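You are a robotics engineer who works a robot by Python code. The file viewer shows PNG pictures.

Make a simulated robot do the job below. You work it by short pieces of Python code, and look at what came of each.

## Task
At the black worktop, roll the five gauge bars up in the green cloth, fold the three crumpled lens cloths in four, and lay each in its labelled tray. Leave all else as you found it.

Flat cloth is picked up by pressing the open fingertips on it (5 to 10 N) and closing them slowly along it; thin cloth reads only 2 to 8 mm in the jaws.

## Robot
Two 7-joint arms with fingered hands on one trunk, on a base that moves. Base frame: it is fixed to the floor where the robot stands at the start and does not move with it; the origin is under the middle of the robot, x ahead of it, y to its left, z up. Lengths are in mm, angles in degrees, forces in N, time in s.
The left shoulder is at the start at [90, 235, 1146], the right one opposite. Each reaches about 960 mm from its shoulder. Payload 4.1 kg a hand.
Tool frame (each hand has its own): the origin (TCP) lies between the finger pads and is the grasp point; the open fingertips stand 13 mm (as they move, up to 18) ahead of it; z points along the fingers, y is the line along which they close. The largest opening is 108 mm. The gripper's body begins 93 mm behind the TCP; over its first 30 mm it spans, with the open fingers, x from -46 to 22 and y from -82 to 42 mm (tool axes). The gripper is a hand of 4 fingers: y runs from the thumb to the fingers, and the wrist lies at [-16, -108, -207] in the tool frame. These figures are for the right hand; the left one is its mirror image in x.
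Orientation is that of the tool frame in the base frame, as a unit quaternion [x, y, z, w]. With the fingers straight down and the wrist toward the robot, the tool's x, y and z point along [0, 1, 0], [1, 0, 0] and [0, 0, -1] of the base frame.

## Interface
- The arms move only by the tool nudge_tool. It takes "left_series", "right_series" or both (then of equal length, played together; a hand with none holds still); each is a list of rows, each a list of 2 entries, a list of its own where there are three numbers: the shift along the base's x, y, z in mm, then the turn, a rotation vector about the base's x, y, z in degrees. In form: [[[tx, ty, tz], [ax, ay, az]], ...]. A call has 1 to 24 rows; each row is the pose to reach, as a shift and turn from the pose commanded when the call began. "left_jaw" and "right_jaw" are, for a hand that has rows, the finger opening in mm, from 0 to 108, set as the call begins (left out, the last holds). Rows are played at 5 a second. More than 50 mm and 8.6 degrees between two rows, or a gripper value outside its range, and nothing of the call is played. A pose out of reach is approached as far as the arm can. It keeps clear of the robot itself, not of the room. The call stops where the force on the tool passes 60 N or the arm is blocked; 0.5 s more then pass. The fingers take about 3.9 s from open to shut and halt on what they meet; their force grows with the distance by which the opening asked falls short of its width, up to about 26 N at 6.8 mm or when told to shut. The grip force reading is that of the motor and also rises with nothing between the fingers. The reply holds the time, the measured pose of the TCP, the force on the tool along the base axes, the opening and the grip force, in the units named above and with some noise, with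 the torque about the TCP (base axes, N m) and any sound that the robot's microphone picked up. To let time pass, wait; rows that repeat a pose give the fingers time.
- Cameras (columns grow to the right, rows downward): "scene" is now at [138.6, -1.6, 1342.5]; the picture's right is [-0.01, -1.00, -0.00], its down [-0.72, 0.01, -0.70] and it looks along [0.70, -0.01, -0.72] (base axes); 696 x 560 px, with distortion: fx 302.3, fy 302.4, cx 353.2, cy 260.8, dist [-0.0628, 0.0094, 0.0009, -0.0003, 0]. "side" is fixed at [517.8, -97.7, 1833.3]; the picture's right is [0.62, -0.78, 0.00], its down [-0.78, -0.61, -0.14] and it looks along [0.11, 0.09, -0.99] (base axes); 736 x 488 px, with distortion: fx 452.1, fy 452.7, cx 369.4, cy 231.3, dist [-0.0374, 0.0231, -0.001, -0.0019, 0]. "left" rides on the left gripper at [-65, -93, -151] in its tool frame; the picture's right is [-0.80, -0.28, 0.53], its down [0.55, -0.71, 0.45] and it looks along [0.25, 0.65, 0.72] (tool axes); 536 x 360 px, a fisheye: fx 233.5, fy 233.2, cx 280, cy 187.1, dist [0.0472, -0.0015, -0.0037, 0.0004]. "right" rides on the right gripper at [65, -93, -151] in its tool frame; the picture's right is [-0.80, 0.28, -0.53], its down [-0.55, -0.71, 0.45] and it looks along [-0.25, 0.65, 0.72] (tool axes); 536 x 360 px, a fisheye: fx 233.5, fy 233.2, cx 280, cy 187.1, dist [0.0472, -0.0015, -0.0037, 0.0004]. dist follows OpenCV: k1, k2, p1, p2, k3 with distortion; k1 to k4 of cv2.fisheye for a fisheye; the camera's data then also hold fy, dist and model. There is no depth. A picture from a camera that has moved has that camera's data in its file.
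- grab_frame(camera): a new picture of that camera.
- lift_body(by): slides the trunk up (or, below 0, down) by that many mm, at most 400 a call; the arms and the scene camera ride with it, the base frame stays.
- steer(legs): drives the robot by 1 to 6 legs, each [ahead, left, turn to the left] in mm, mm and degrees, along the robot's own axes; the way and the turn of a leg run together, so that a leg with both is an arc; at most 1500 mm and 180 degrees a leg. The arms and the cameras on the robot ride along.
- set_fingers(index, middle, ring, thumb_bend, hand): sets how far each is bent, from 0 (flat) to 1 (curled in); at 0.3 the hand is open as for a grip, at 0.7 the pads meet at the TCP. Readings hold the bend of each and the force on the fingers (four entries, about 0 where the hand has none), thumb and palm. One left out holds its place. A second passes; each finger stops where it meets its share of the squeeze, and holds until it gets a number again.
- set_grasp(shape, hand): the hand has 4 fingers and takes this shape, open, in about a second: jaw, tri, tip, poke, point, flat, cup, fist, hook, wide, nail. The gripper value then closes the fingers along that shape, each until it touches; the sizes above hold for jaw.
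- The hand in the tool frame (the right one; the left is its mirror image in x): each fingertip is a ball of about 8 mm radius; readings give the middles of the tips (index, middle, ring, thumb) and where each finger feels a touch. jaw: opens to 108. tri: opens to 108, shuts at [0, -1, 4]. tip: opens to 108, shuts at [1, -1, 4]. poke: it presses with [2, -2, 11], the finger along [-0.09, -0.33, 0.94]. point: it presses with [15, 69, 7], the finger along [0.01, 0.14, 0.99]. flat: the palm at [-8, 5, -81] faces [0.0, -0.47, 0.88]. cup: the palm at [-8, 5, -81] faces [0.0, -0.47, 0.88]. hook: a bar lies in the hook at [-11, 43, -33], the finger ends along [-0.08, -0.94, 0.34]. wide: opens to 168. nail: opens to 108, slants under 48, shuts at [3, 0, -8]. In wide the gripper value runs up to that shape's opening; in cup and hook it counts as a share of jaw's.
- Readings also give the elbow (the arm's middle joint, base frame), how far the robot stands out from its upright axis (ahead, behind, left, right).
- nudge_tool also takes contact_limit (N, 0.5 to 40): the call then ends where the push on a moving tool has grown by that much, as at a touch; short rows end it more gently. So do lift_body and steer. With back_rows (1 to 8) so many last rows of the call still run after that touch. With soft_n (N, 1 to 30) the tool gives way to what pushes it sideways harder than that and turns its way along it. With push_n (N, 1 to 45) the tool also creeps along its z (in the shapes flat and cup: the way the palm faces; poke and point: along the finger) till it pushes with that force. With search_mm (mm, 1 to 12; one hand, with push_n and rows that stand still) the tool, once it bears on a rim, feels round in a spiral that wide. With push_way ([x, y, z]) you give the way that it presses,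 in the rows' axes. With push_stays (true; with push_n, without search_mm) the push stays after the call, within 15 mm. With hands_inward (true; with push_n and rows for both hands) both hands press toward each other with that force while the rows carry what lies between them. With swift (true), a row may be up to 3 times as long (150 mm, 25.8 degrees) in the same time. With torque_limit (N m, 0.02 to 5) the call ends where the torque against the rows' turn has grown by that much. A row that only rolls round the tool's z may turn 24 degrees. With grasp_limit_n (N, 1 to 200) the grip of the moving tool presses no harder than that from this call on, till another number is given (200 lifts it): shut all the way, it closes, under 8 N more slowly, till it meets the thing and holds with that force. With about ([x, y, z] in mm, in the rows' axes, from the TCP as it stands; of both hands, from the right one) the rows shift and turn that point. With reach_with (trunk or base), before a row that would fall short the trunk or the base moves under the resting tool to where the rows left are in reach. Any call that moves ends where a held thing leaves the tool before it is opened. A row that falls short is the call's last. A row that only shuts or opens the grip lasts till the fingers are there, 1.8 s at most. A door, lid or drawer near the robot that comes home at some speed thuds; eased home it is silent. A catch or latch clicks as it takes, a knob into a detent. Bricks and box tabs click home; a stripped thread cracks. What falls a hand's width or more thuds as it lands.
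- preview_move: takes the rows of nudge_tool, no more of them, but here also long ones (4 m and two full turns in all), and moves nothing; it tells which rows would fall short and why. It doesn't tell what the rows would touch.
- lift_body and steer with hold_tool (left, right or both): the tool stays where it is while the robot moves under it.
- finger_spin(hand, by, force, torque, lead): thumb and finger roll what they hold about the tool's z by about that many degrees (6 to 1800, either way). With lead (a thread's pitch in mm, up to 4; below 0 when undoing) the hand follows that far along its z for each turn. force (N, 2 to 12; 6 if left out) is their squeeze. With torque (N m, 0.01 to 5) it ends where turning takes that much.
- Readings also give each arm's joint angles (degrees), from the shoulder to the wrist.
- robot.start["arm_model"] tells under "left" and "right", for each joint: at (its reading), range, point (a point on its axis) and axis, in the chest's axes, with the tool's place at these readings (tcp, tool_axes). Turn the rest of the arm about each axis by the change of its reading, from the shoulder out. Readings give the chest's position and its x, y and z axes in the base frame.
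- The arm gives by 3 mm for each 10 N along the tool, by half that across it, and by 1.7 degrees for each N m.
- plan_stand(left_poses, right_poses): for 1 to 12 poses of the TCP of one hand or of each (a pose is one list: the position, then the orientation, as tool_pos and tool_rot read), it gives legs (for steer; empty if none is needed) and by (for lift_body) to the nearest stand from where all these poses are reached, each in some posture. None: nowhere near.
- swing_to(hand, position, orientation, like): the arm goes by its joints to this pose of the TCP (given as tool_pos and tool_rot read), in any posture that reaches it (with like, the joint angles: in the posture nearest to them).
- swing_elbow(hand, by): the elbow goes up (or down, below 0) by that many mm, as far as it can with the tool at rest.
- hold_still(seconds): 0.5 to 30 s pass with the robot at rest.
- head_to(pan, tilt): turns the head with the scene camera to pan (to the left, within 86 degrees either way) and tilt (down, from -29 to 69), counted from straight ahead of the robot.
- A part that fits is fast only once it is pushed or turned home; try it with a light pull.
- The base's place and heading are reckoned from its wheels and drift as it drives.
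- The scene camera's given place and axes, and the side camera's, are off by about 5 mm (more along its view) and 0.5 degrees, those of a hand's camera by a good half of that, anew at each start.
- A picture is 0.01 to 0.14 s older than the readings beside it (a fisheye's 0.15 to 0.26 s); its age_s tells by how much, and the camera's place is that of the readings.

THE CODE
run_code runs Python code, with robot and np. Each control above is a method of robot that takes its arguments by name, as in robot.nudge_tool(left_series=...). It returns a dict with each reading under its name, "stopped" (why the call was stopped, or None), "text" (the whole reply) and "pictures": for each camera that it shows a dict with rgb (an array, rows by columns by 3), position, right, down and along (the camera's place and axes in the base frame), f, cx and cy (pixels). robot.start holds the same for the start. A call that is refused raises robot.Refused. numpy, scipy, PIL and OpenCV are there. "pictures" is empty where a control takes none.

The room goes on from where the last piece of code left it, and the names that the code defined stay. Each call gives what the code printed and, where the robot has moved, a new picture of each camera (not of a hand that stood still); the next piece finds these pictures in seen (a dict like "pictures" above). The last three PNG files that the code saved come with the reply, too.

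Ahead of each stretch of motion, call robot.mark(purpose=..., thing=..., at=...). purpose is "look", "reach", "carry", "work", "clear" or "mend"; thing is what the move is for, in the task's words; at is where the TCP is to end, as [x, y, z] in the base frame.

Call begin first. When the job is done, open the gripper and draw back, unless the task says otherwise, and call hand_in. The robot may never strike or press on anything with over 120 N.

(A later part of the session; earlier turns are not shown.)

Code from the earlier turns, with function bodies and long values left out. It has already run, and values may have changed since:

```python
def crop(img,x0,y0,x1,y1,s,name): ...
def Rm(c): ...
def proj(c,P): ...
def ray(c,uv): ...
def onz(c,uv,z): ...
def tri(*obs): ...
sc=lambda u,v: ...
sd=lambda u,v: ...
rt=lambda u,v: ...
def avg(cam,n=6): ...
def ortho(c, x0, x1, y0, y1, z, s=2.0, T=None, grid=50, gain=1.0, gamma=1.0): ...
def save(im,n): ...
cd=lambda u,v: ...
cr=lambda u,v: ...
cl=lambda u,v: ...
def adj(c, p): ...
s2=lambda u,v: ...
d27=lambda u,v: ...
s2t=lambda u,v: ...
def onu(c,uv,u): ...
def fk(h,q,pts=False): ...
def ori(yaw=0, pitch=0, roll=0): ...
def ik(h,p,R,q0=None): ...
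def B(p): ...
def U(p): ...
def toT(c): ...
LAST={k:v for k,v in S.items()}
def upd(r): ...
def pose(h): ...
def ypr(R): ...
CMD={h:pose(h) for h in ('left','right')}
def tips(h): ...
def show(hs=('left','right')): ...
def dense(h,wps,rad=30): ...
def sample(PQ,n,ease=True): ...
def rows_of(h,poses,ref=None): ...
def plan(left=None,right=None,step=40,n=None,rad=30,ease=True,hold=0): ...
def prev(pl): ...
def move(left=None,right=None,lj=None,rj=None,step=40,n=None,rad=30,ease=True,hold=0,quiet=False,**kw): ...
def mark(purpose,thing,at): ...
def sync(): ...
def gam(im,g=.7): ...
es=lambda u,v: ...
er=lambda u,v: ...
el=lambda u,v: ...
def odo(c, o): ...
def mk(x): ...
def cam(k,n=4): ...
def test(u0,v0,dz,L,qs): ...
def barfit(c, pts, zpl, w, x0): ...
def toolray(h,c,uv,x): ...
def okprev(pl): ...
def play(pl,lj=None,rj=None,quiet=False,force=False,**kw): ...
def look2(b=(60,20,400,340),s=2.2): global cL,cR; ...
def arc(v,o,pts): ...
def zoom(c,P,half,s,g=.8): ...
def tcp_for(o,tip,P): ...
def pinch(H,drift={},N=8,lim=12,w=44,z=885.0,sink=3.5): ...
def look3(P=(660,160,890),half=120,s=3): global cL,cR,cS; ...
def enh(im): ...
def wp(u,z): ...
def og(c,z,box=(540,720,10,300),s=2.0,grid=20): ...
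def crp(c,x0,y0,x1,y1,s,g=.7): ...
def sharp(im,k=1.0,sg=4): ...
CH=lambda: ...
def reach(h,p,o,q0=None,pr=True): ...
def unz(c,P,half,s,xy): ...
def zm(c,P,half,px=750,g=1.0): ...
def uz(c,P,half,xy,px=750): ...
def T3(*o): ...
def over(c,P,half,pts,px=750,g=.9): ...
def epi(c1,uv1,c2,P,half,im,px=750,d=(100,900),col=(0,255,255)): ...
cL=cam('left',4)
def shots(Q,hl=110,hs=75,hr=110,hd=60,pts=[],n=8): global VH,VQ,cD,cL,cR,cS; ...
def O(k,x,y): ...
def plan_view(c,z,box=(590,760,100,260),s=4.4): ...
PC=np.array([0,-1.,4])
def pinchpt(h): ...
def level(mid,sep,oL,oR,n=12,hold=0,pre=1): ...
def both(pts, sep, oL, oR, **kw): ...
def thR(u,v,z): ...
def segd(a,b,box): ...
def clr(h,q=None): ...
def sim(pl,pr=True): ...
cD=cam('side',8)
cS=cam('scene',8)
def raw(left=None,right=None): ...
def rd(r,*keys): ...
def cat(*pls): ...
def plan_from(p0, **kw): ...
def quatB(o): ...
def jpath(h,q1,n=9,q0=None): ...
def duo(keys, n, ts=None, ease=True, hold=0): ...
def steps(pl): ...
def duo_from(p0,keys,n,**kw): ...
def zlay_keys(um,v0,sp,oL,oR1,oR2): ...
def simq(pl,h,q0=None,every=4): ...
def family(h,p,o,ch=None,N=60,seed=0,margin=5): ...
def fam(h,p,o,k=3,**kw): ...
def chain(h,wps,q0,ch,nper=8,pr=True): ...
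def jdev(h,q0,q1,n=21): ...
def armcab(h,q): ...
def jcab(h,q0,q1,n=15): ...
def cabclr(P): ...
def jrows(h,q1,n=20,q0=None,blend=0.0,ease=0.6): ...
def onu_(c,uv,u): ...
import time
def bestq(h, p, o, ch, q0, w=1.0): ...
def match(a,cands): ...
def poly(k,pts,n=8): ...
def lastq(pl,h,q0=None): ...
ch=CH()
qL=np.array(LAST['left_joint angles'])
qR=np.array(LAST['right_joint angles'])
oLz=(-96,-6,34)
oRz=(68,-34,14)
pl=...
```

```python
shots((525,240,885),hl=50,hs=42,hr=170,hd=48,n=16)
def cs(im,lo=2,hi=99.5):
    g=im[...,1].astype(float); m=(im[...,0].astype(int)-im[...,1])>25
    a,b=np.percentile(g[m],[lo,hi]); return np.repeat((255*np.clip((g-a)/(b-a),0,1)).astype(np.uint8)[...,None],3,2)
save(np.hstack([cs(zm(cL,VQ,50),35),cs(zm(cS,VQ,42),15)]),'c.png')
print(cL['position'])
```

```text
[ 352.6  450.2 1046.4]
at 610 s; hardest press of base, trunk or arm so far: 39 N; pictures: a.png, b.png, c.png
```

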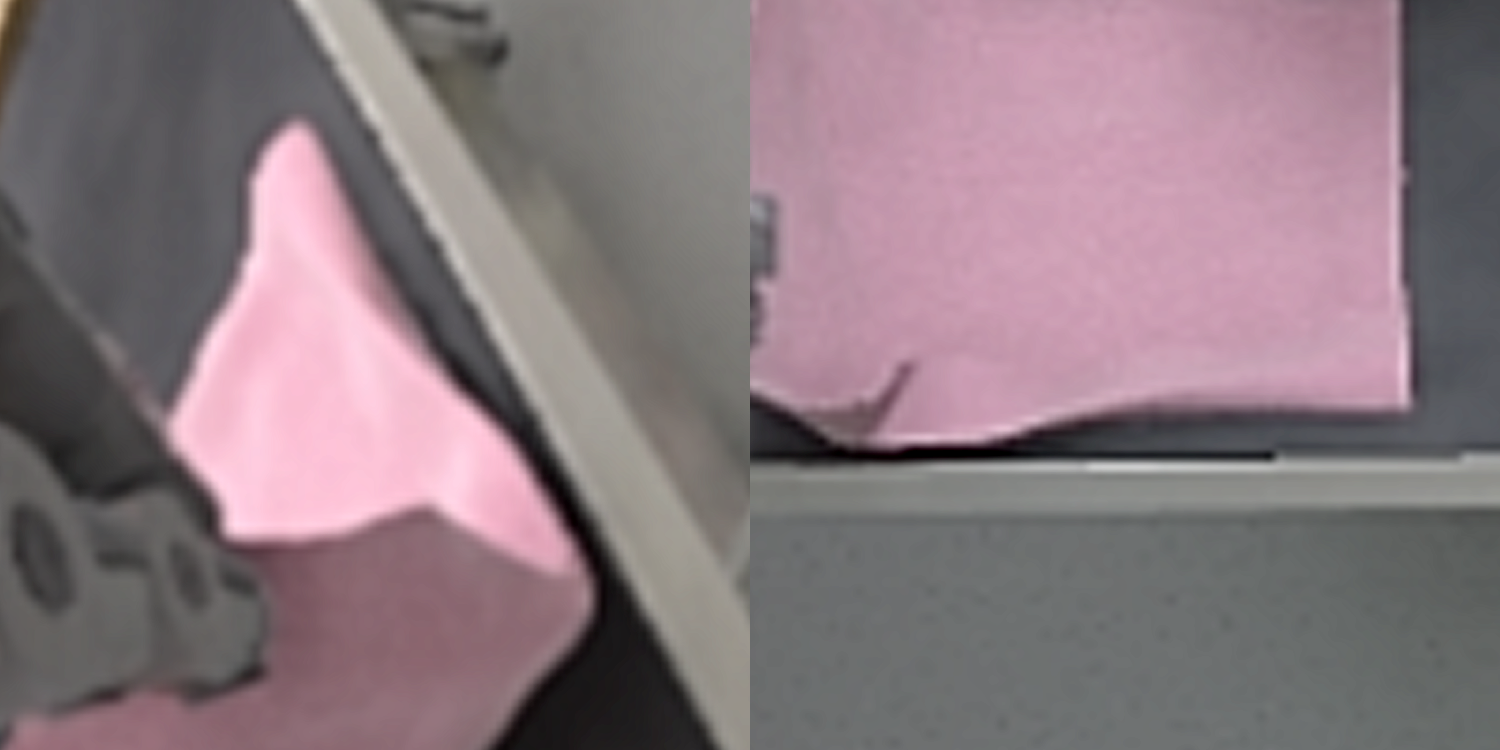

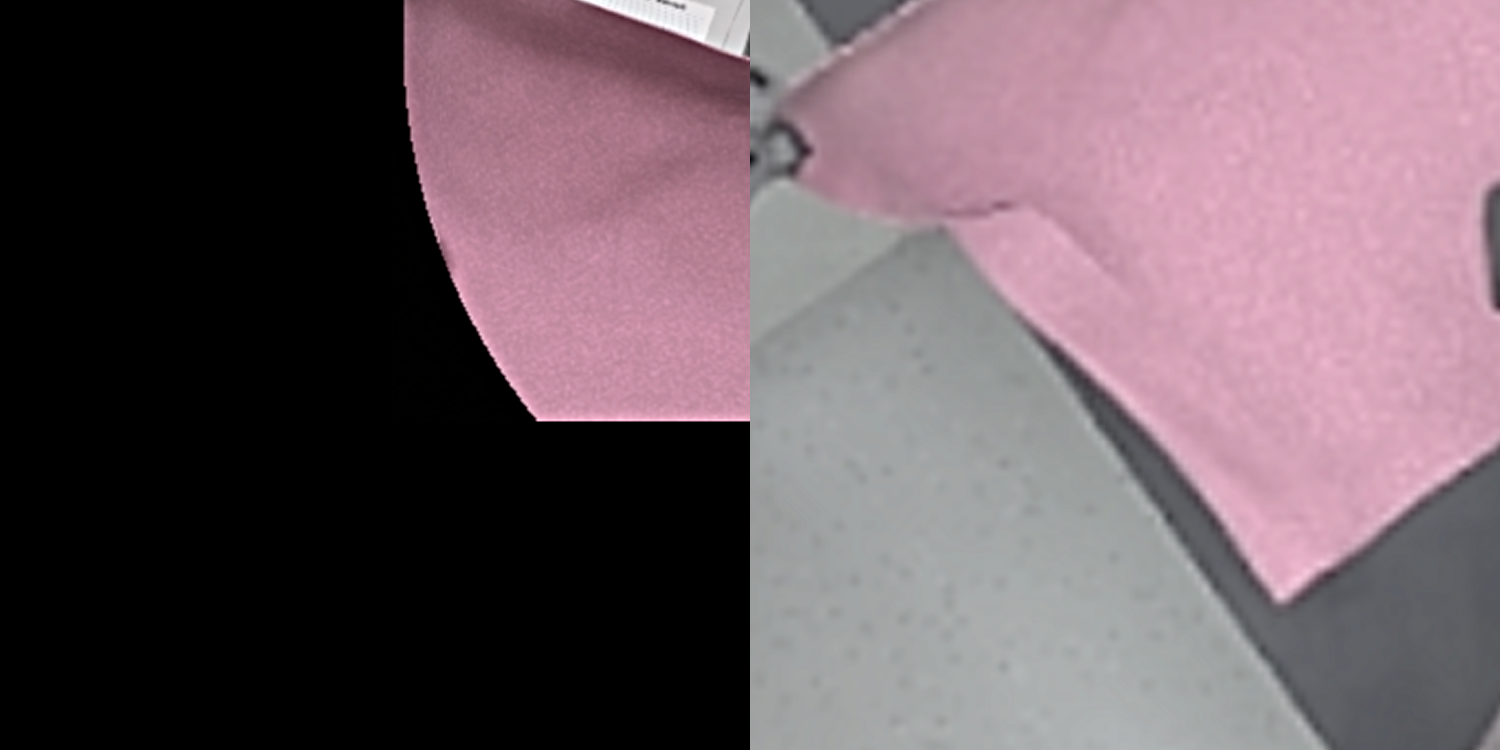

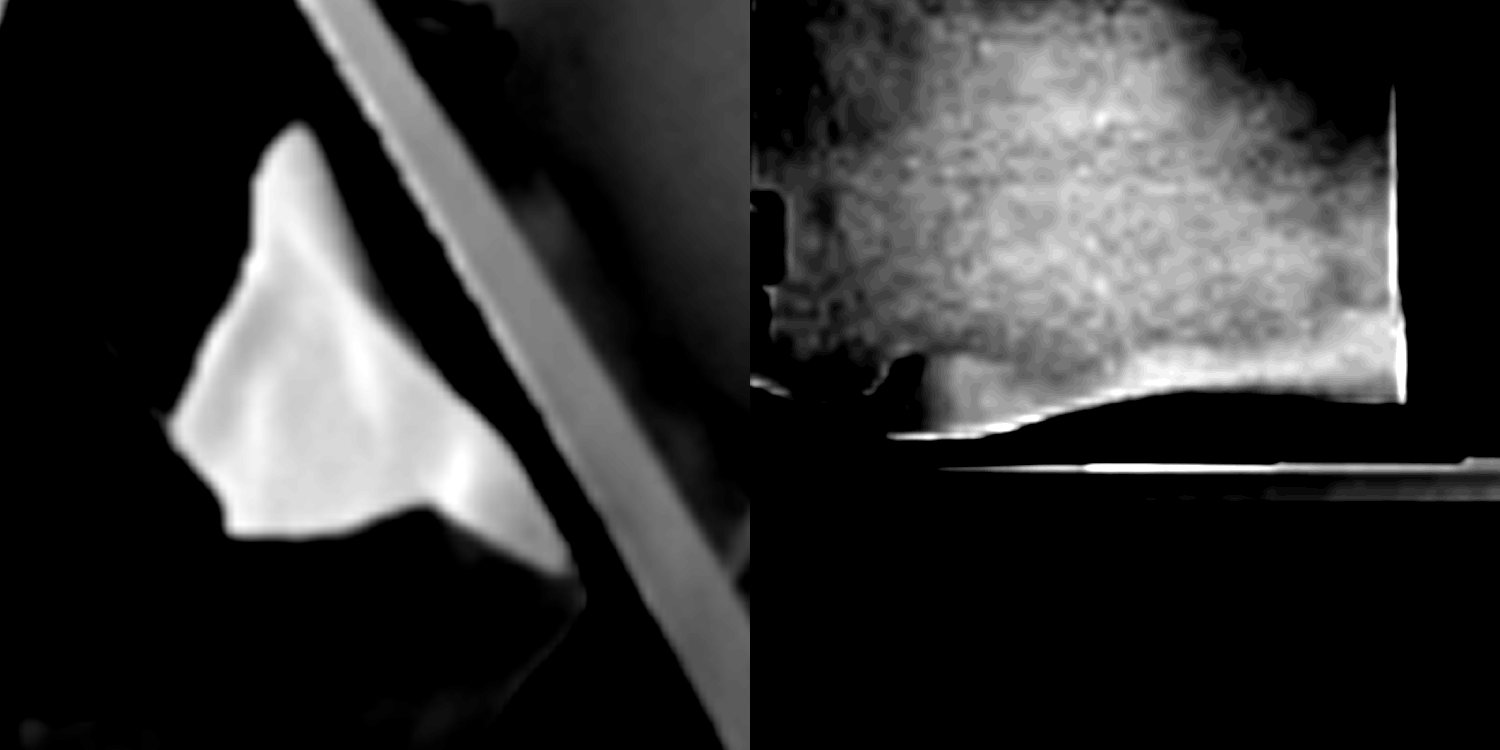

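```python
def viaP(h,lst):
    return [(np.array(p,float)-ori(*o)@PC,o) for p,o in lst]
wr=viaP('right',[((712,295,968),(68,-34,12)),((714,250,960),(68,-36,12)),((715,215,932),(68,-36,12)),((716,196,906),(68,-36,12)),((716,185,888),(68,-36,12))])
wl=viaP('left',[((492,322,964),(-98,-6,32)),((508,312,965),(-102,-6,29)),((528,304,965),(-106,-6,25)),((541,300,964),(-109,-6,23)),((549,298,962),(-110,-6,22))])
pl=plan(left=wl,right=wr,n=11,rad=15)
sim(pl); steps(pl); print(lastq(pl,'left')); print([round(np.linalg.norm(a[0]+a[1]@PC-b[0]-b[1]@PC)) for a,b in zip(pl['left'],pl['right'])]); print(okprev(pl))
```

```text
left min shelf clearance of arm axis 272 ik err 0 end q [ 55  60 -55 112 103 -51 -65] elbow [ 290.  683. 1170.] lowest elbow 1152
right min shelf clearance of arm axis 208 ik err 0 end q [  79   17 -117   20 -146  -61  -99] elbow [ 410.  -60. 1164.] lowest elbow 1164
left max step 8 deg 2.2
right max step 20 deg 1.0
(array([ 55.,  60., -55., 112., 103., -51., -65.]), 234, 0, array([ 290.,  683., 1170.]))
[225, 222, 218, 215, 213, 212, 212, 213, 214, 215, 215]
True
at 610 s; hardest press of base, trunk or arm so far: 39 N; pictures: scene, side
```

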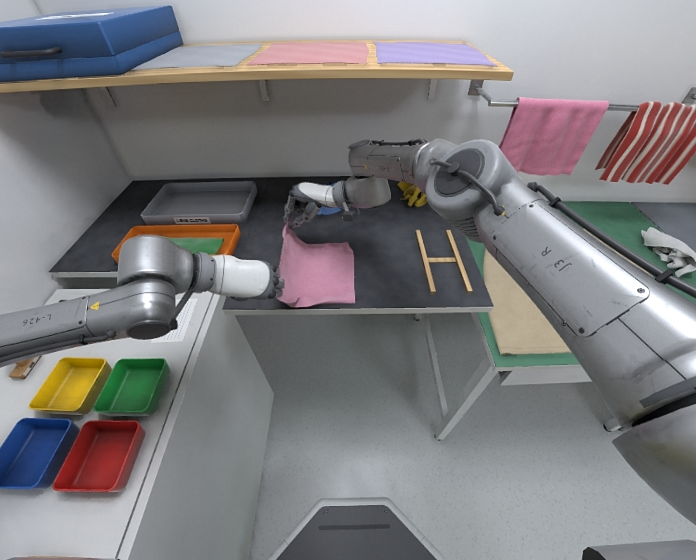

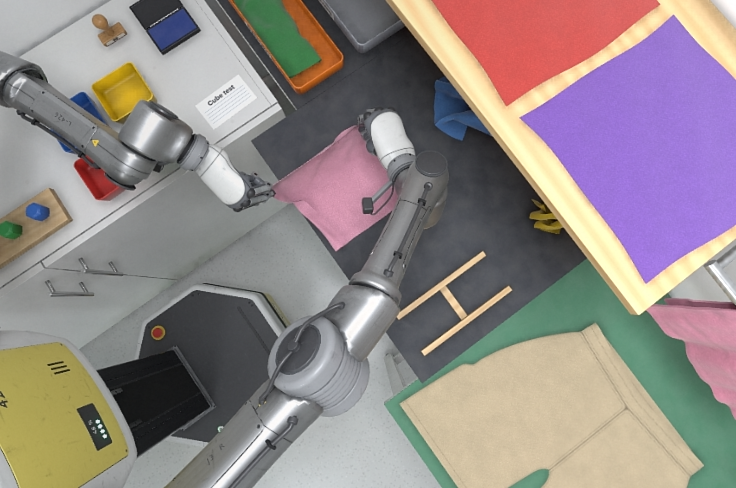

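```python
mark('work','pink lens cloth',(716,183,891))
r=play(pl)
shots((600,240,900),hl=150,hs=90,hr=170,hd=90,n=5)
save(np.hstack([ortho(cS,450,760,120,380,876,s=2.6,gamma=.8,grid=25),ortho(cD,450,760,120,380,876,s=2.6,gamma=1,grid=25)]),'c.png')
```

```text
left joints allow a turn about the tool's z of: [210.0, -170.0]|right joints allow a turn about the tool's z of: [80.0, 0.0]|hardest press of base, trunk or arm so far: 39 N
left p [546.2 299.3 967. ] ypr [-110.    -6.1   22.1] F [-0.7  2.7  0.6] w 0.0 g 12.3 ff [0.0, 0.1, 0.0, 0.0, 0.0, 0.0] q [ 57  61 -57 113 104 -49 -64] elb [ 286.  684. 1179.]
right p [715.5 185.1 892.8] ypr [ 67.7 -36.1  12.3] F [-0.8  5.7  6.2] w 0.0 g 12.0 ff [0.0, 0.1, 0.0, 0.0, 0.1, 0.1] q [  80   20 -117   26 -145  -59 -100] elb [ 413.  -73. 1176.]
at 613 s; hardest press of base, trunk or arm so far: 39 N; pictures: scene, right, left, side, a.png, b.png, c.png
```

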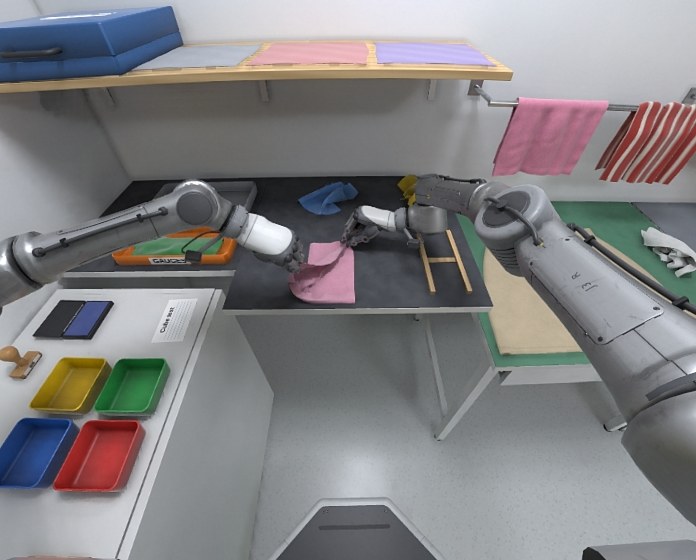

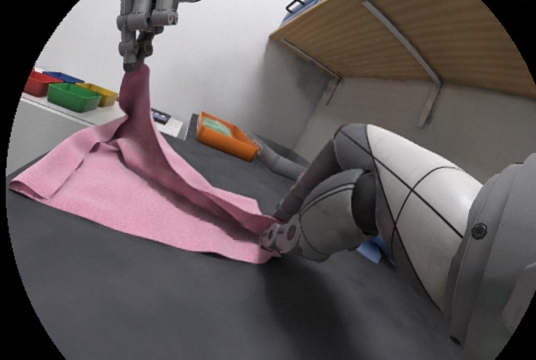

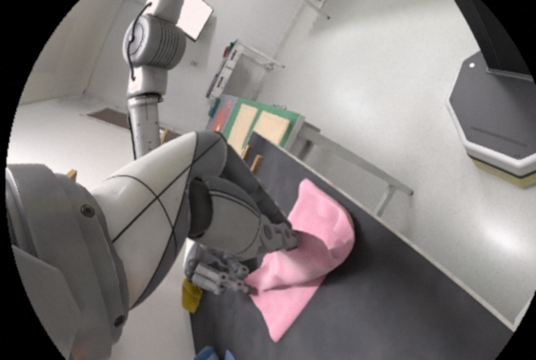

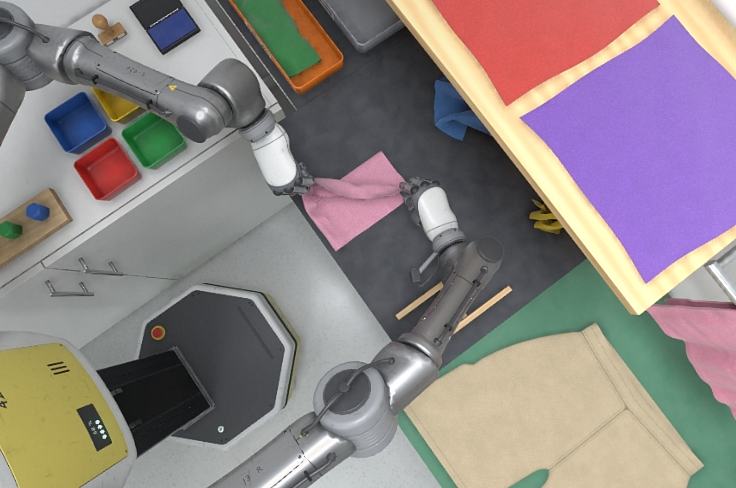

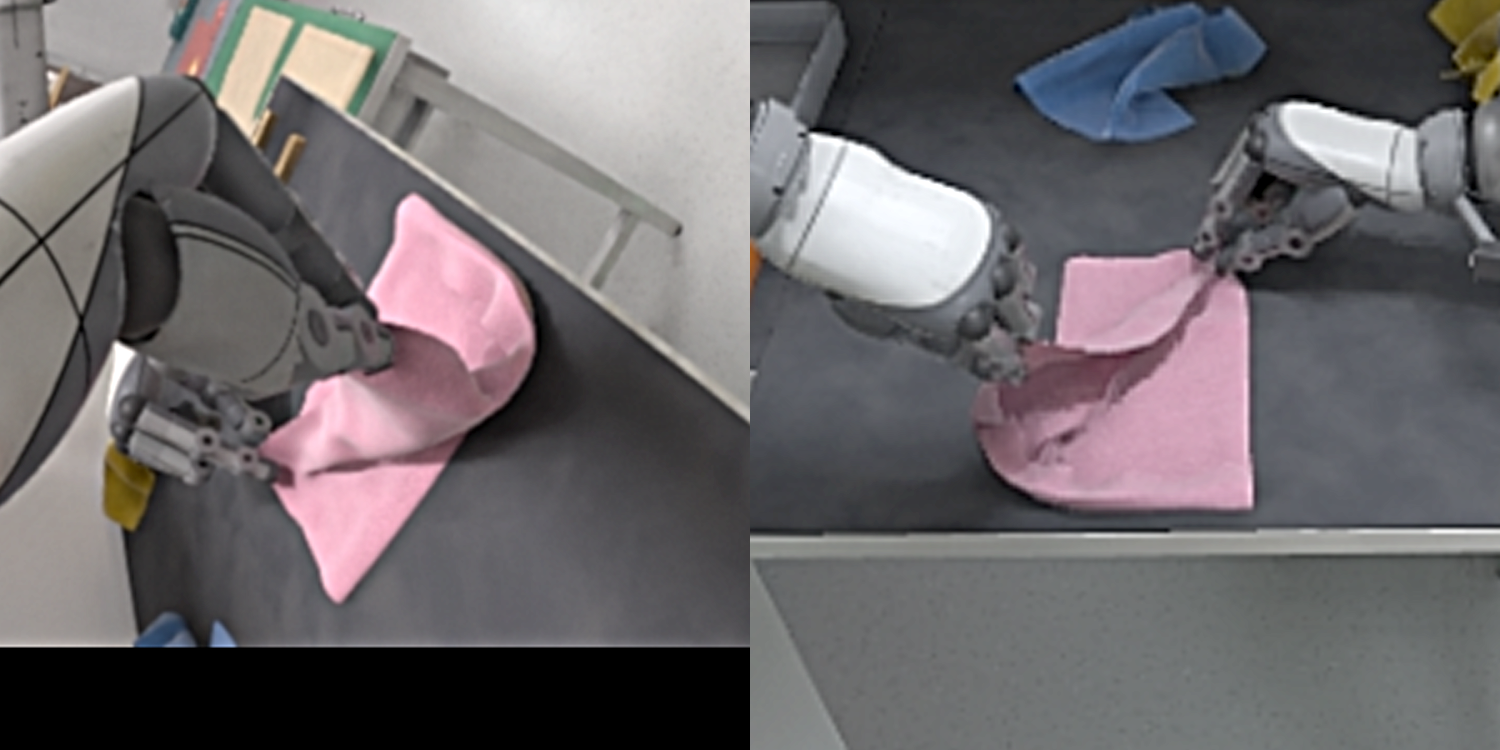

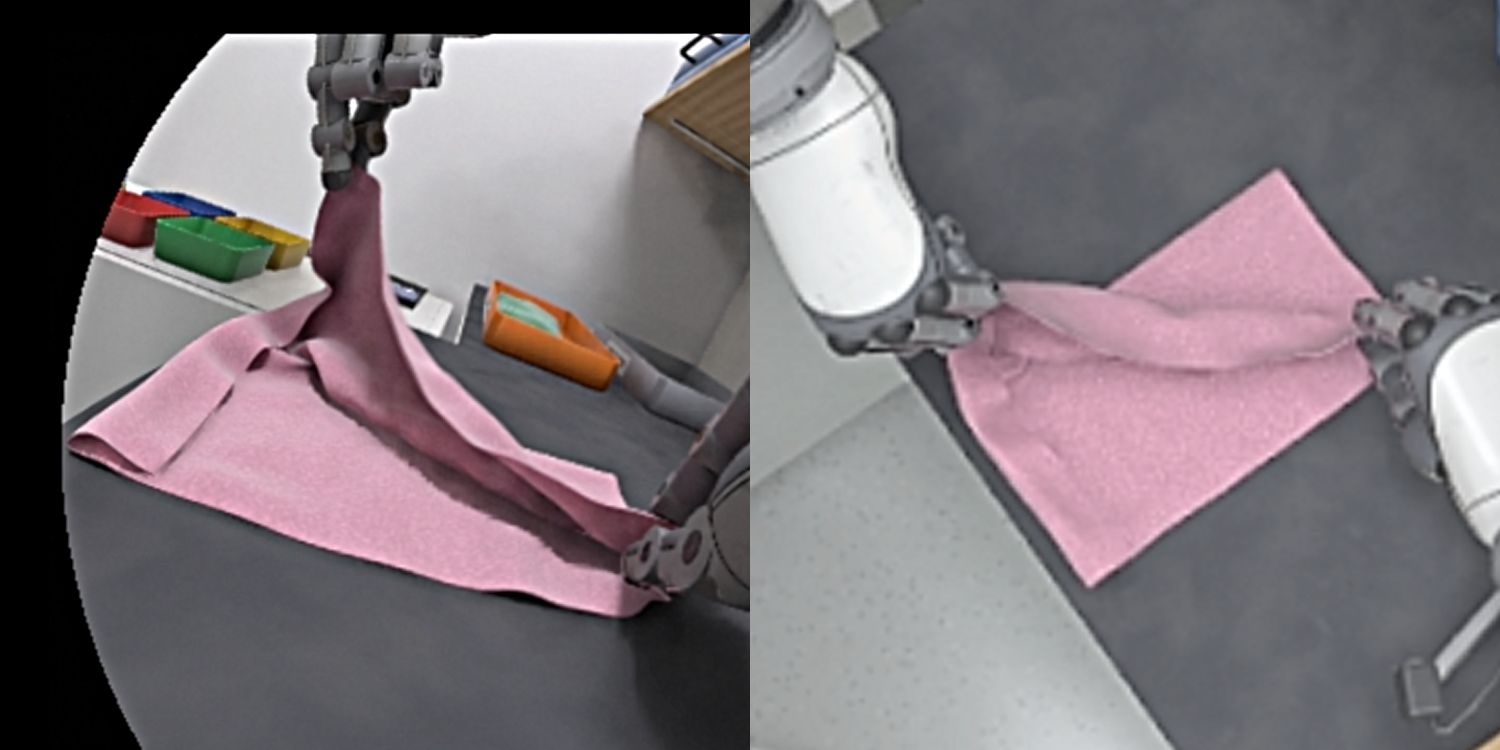

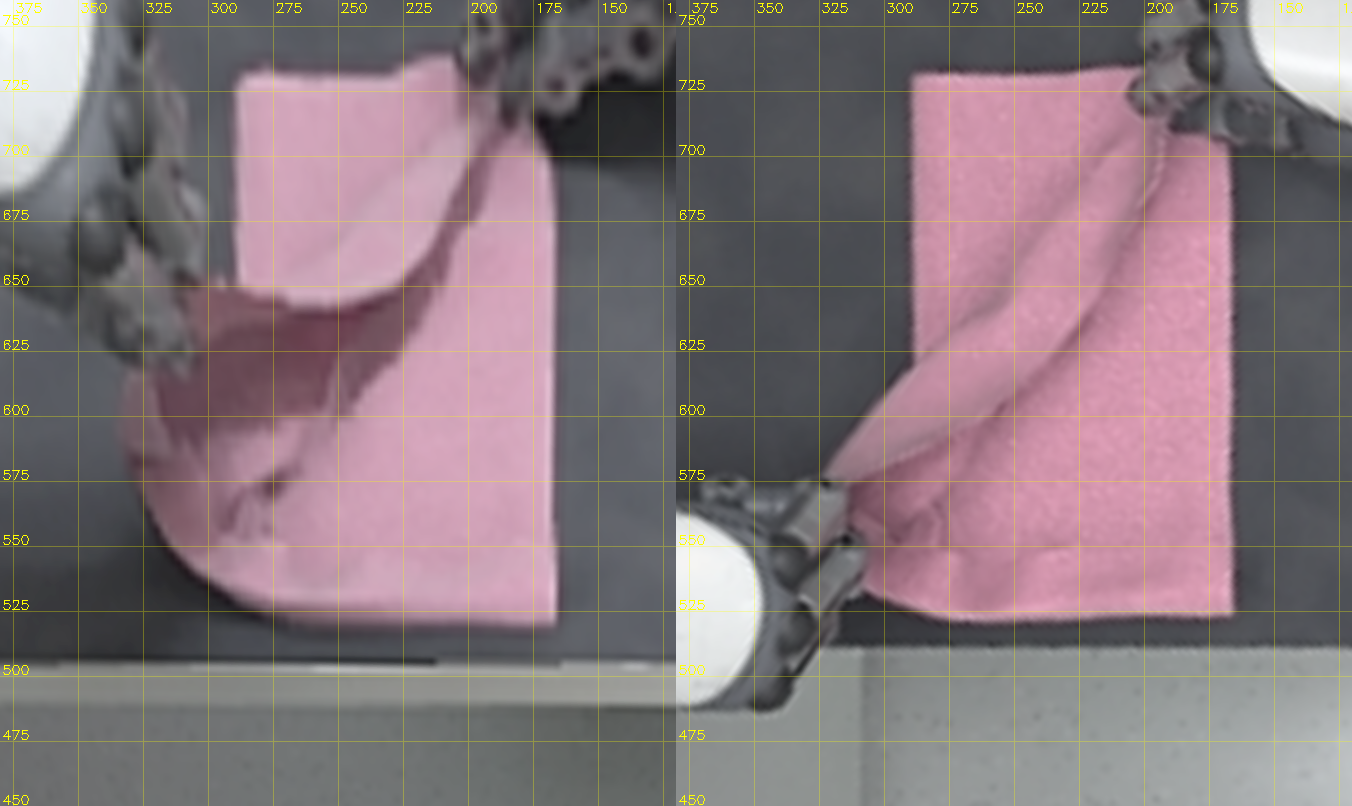

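```python
oS=(14,2,24)
p1=raw(right=[((715.5,184,895),(68,-35,12)),((715.5,182,898),(68,-33,12)),((715,180,902),(68,-31,12)),((714,178,909),(67,-29,12)),((711,174,920),(65,-27,13))])
p2=plan_from(p1,right=[((670,160,945),(52,-18,16)),((590,185,935),(26,-4,22)),((556,238,903),oS)],n=11)
pl=cat(p1,p2); sim(pl); steps(pl)
mark('mend','pink lens cloth',(556,238,903))
r=play(p1,rj=24,quiet=True); r=play(p2,rj=14)
print(tips('right')[[0,3]])
shots((560,240,890),hl=110,hs=60,hr=100,hd=70,n=5)
```

```text
right min shelf clearance of arm axis 219 ik err 0 end q [  97   32 -111   91 -126   24  -75] elbow [ 412. -116. 1316.] lowest elbow 1171
right max step 30 deg 6.4
right joints allow a turn about the tool's z of: [360.0, -170.0]|hardest press of base, trunk or arm so far: 39 N
right p [554.9 237.3 902.1] ypr [14.1  2.1 24. ] F [0.9 0.2 0.4] w 11.5 g 0.1 ff [0.0, 0.0, 0.0, 0.1, 0.1, 0.0] q [  94   34 -106   93 -126   28  -78] elb [ 413. -136. 1300.]
[[568.5 244.1 896.8]
 [540.1 234.9 900.3]]
at 617 s; hardest press of base, trunk or arm so far: 39 N; pictures: scene, right, side, a.png, b.png
```

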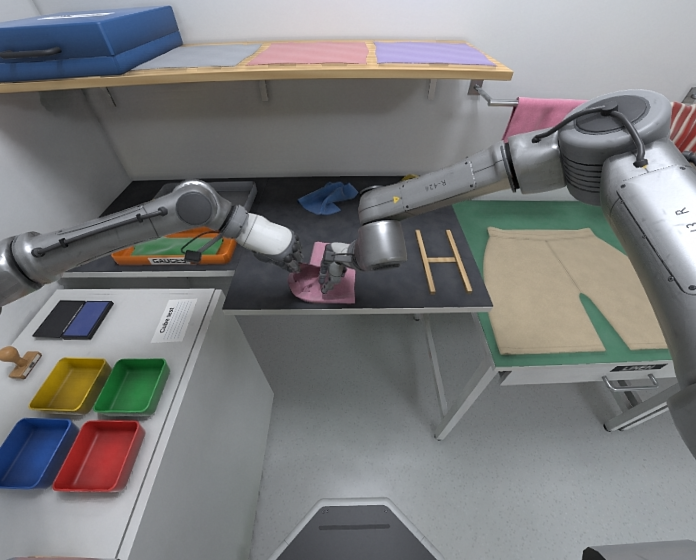

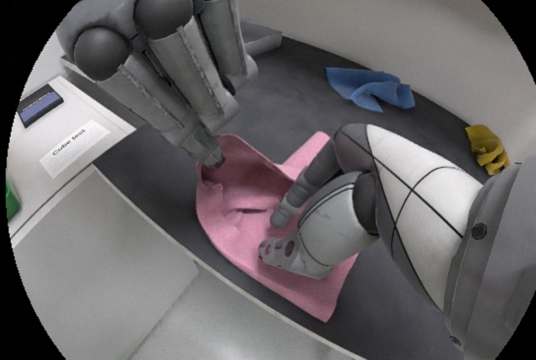

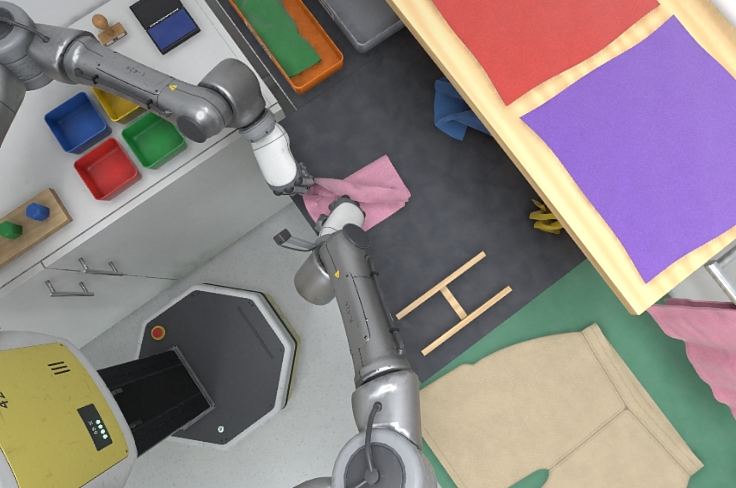

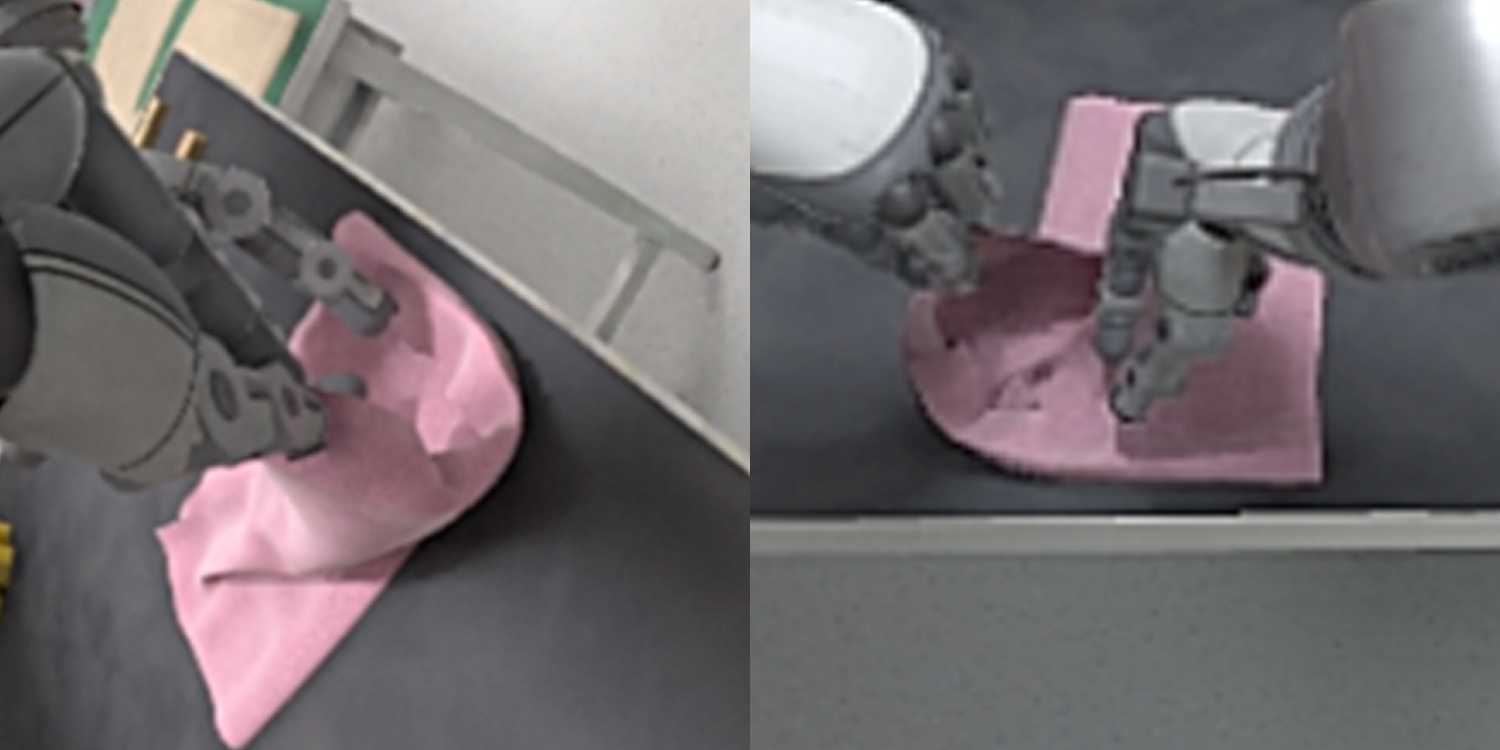

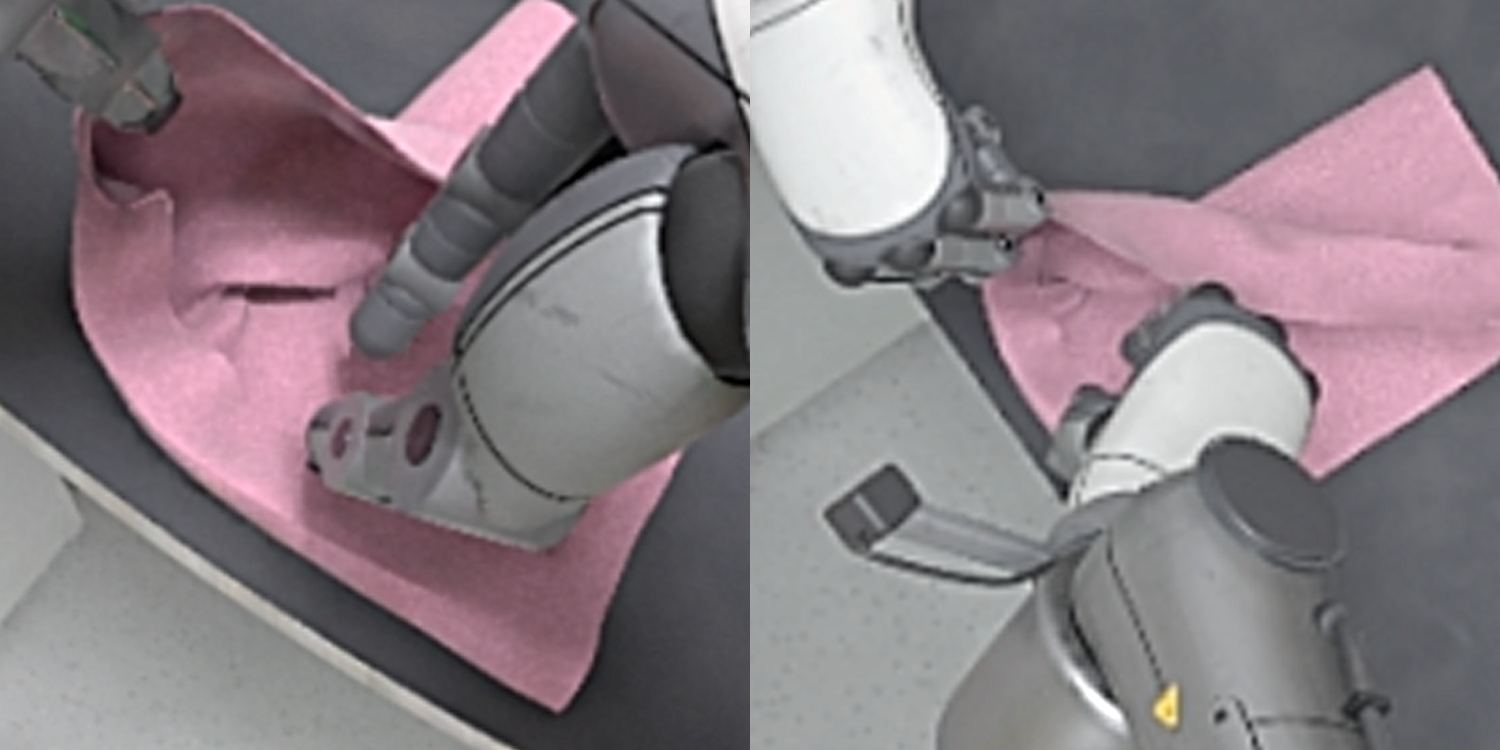

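```python
oS=(14,-2,24)
mark('mend','pink lens cloth',(529,232,884))
r=move(right=[((556.5,238,886.5),oS)],n=3,quiet=True)
r=play({'right':[CMD['right']]*3},push_n=4,quiet=True); print(LAST['right_contact_force'],pose('right')[0],tips('right')[[0,3]])
p,R=CMD['right']; d=np.array([np.cos(np.radians(14)),np.sin(np.radians(14)),0])
rows=[(p-d*min(28,2.8*(i+1)),R) for i in range(11)]
r=play({'right':rows},rj=68,push_n=4)
print(tips('right')[[0,3]])
shots((540,240,890),hl=110,hs=60,hr=110,hd=70,n=5)
```

```text
[-0.4, -0.9, 5.1] [555.6 238.2 885.1] [[569.5 245.1 880.8]
 [540.9 235.9 882.2]]
right joints allow a turn about the tool's z of: [100.0, -170.0]|hardest press of base, trunk or arm so far: 39 N
right p [529.6 233.5 882.7] ypr [13.8 -2.5 23.9] F [4.6 2.7 7. ] w 40.3 g 0.7 ff [7.2, 0.1, 0.0, 0.0, 0.1, 0.0] q [  86   36  -99  101 -144   38  -70] elb [ 409. -164. 1254.]
[[553.3 240.6 880.1]
 [500.1 225.  877.2]]
at 622 s; hardest press of base, trunk or arm so far: 39 N; pictures: scene, right, side, a.png, b.png
```

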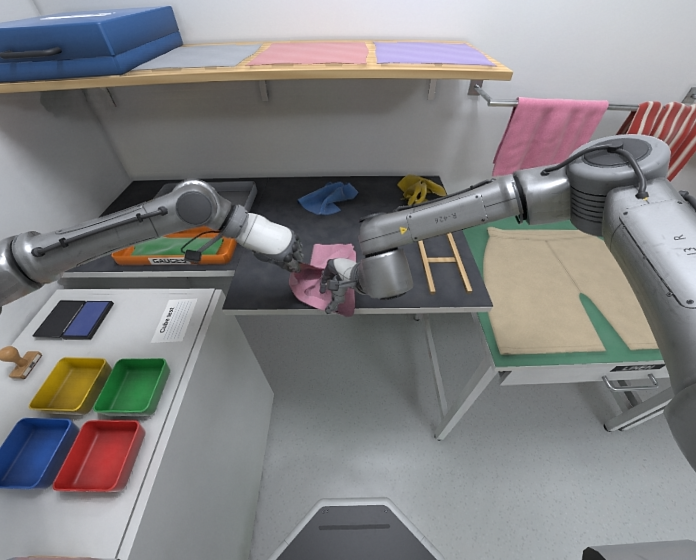

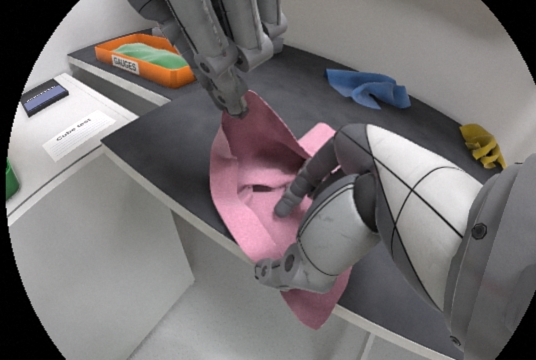

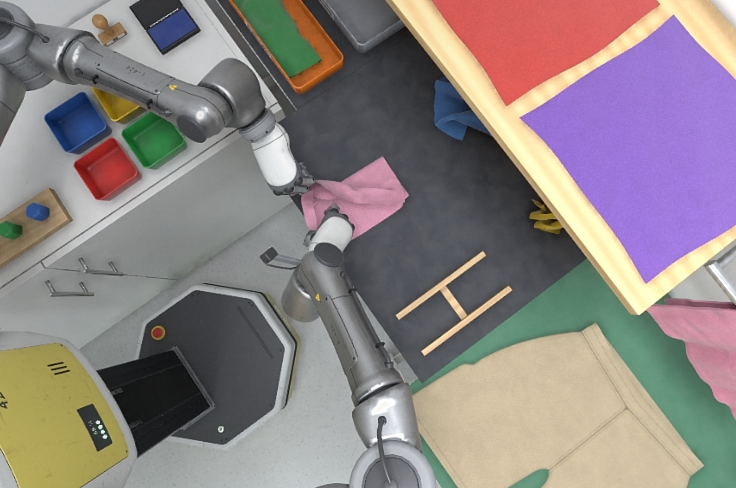

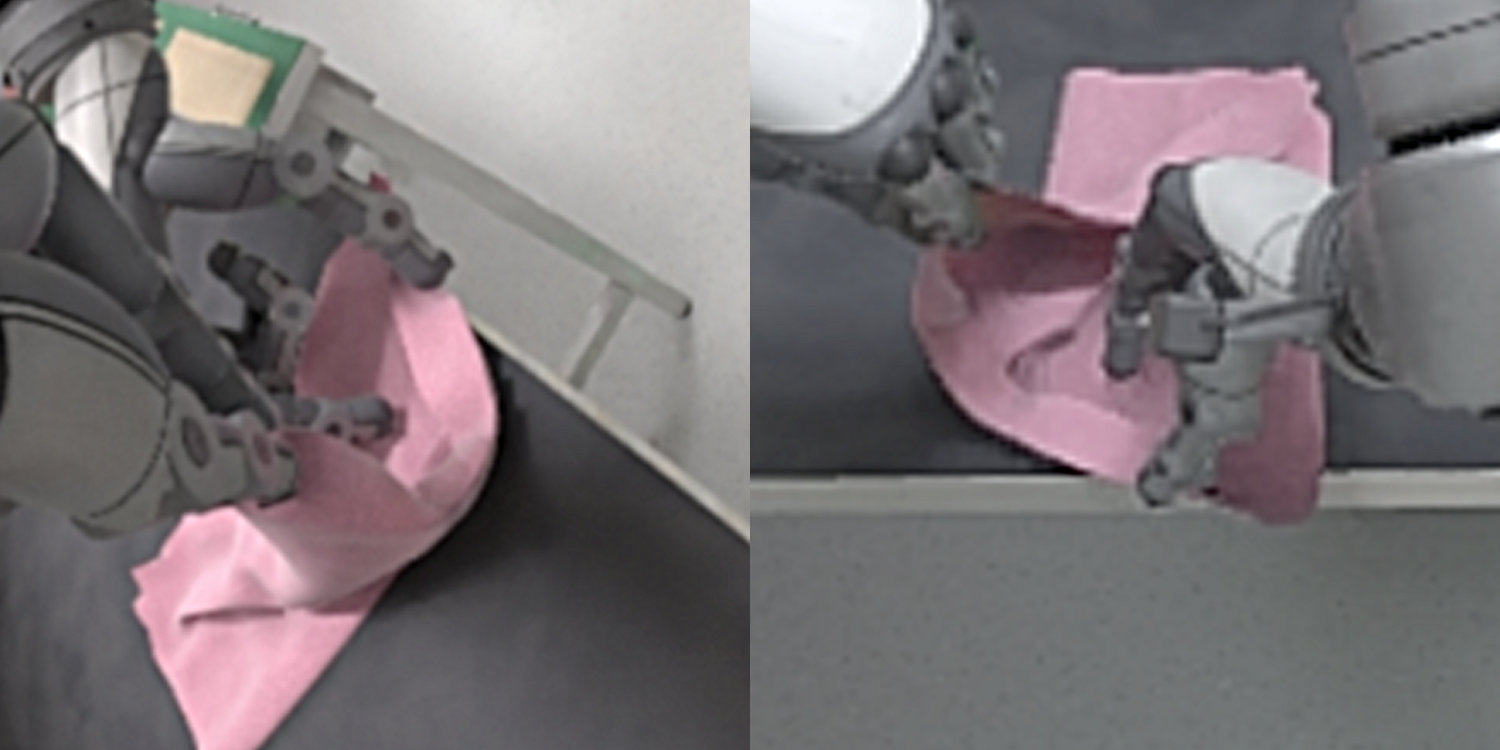

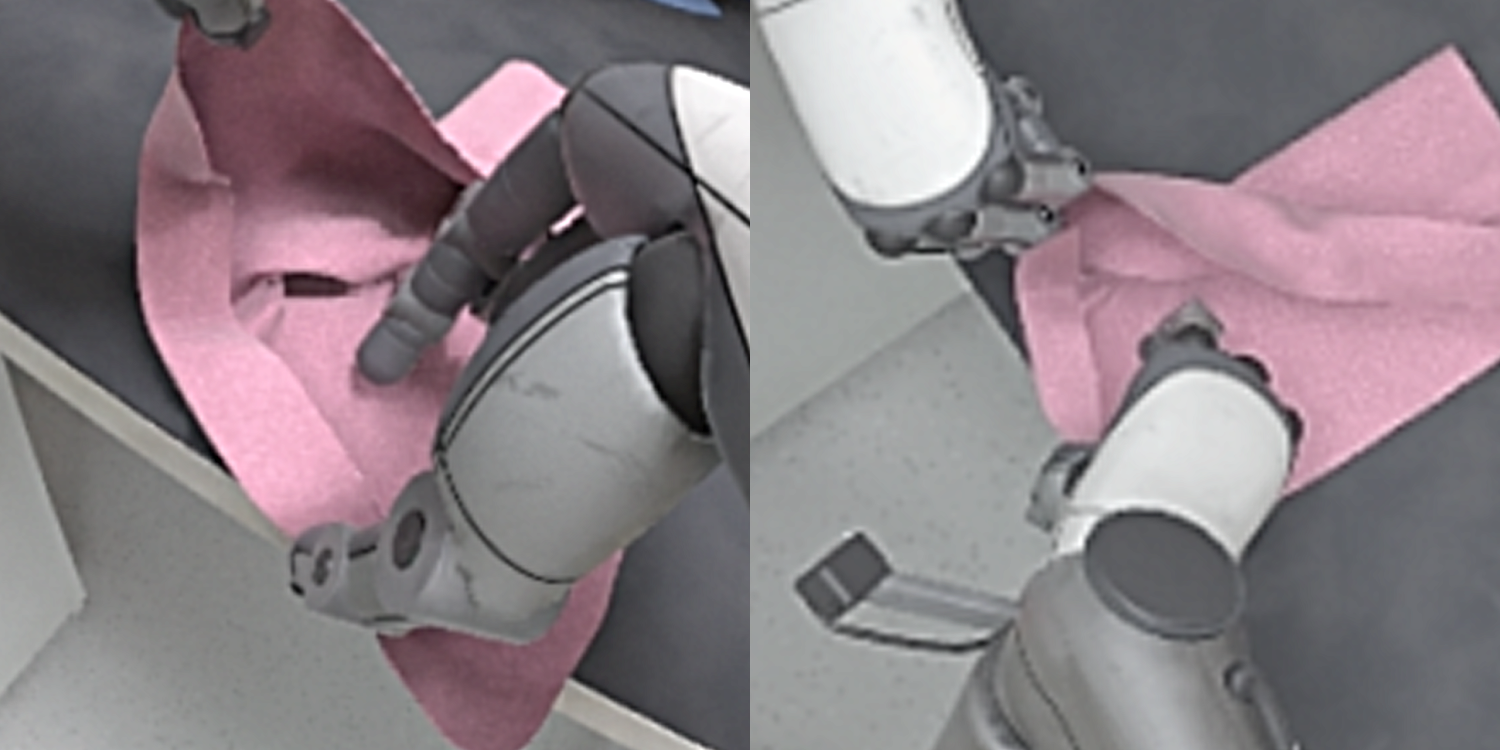

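```python
shots((530,245,885),hl=55,hs=35,hr=70,hd=40,n=14)
eD=poly('D',[(1075,290),(1075,290)])
```

```text
at 622 s; hardest press of base, trunk or arm so far: 39 N; pictures: a.png, b.png
```

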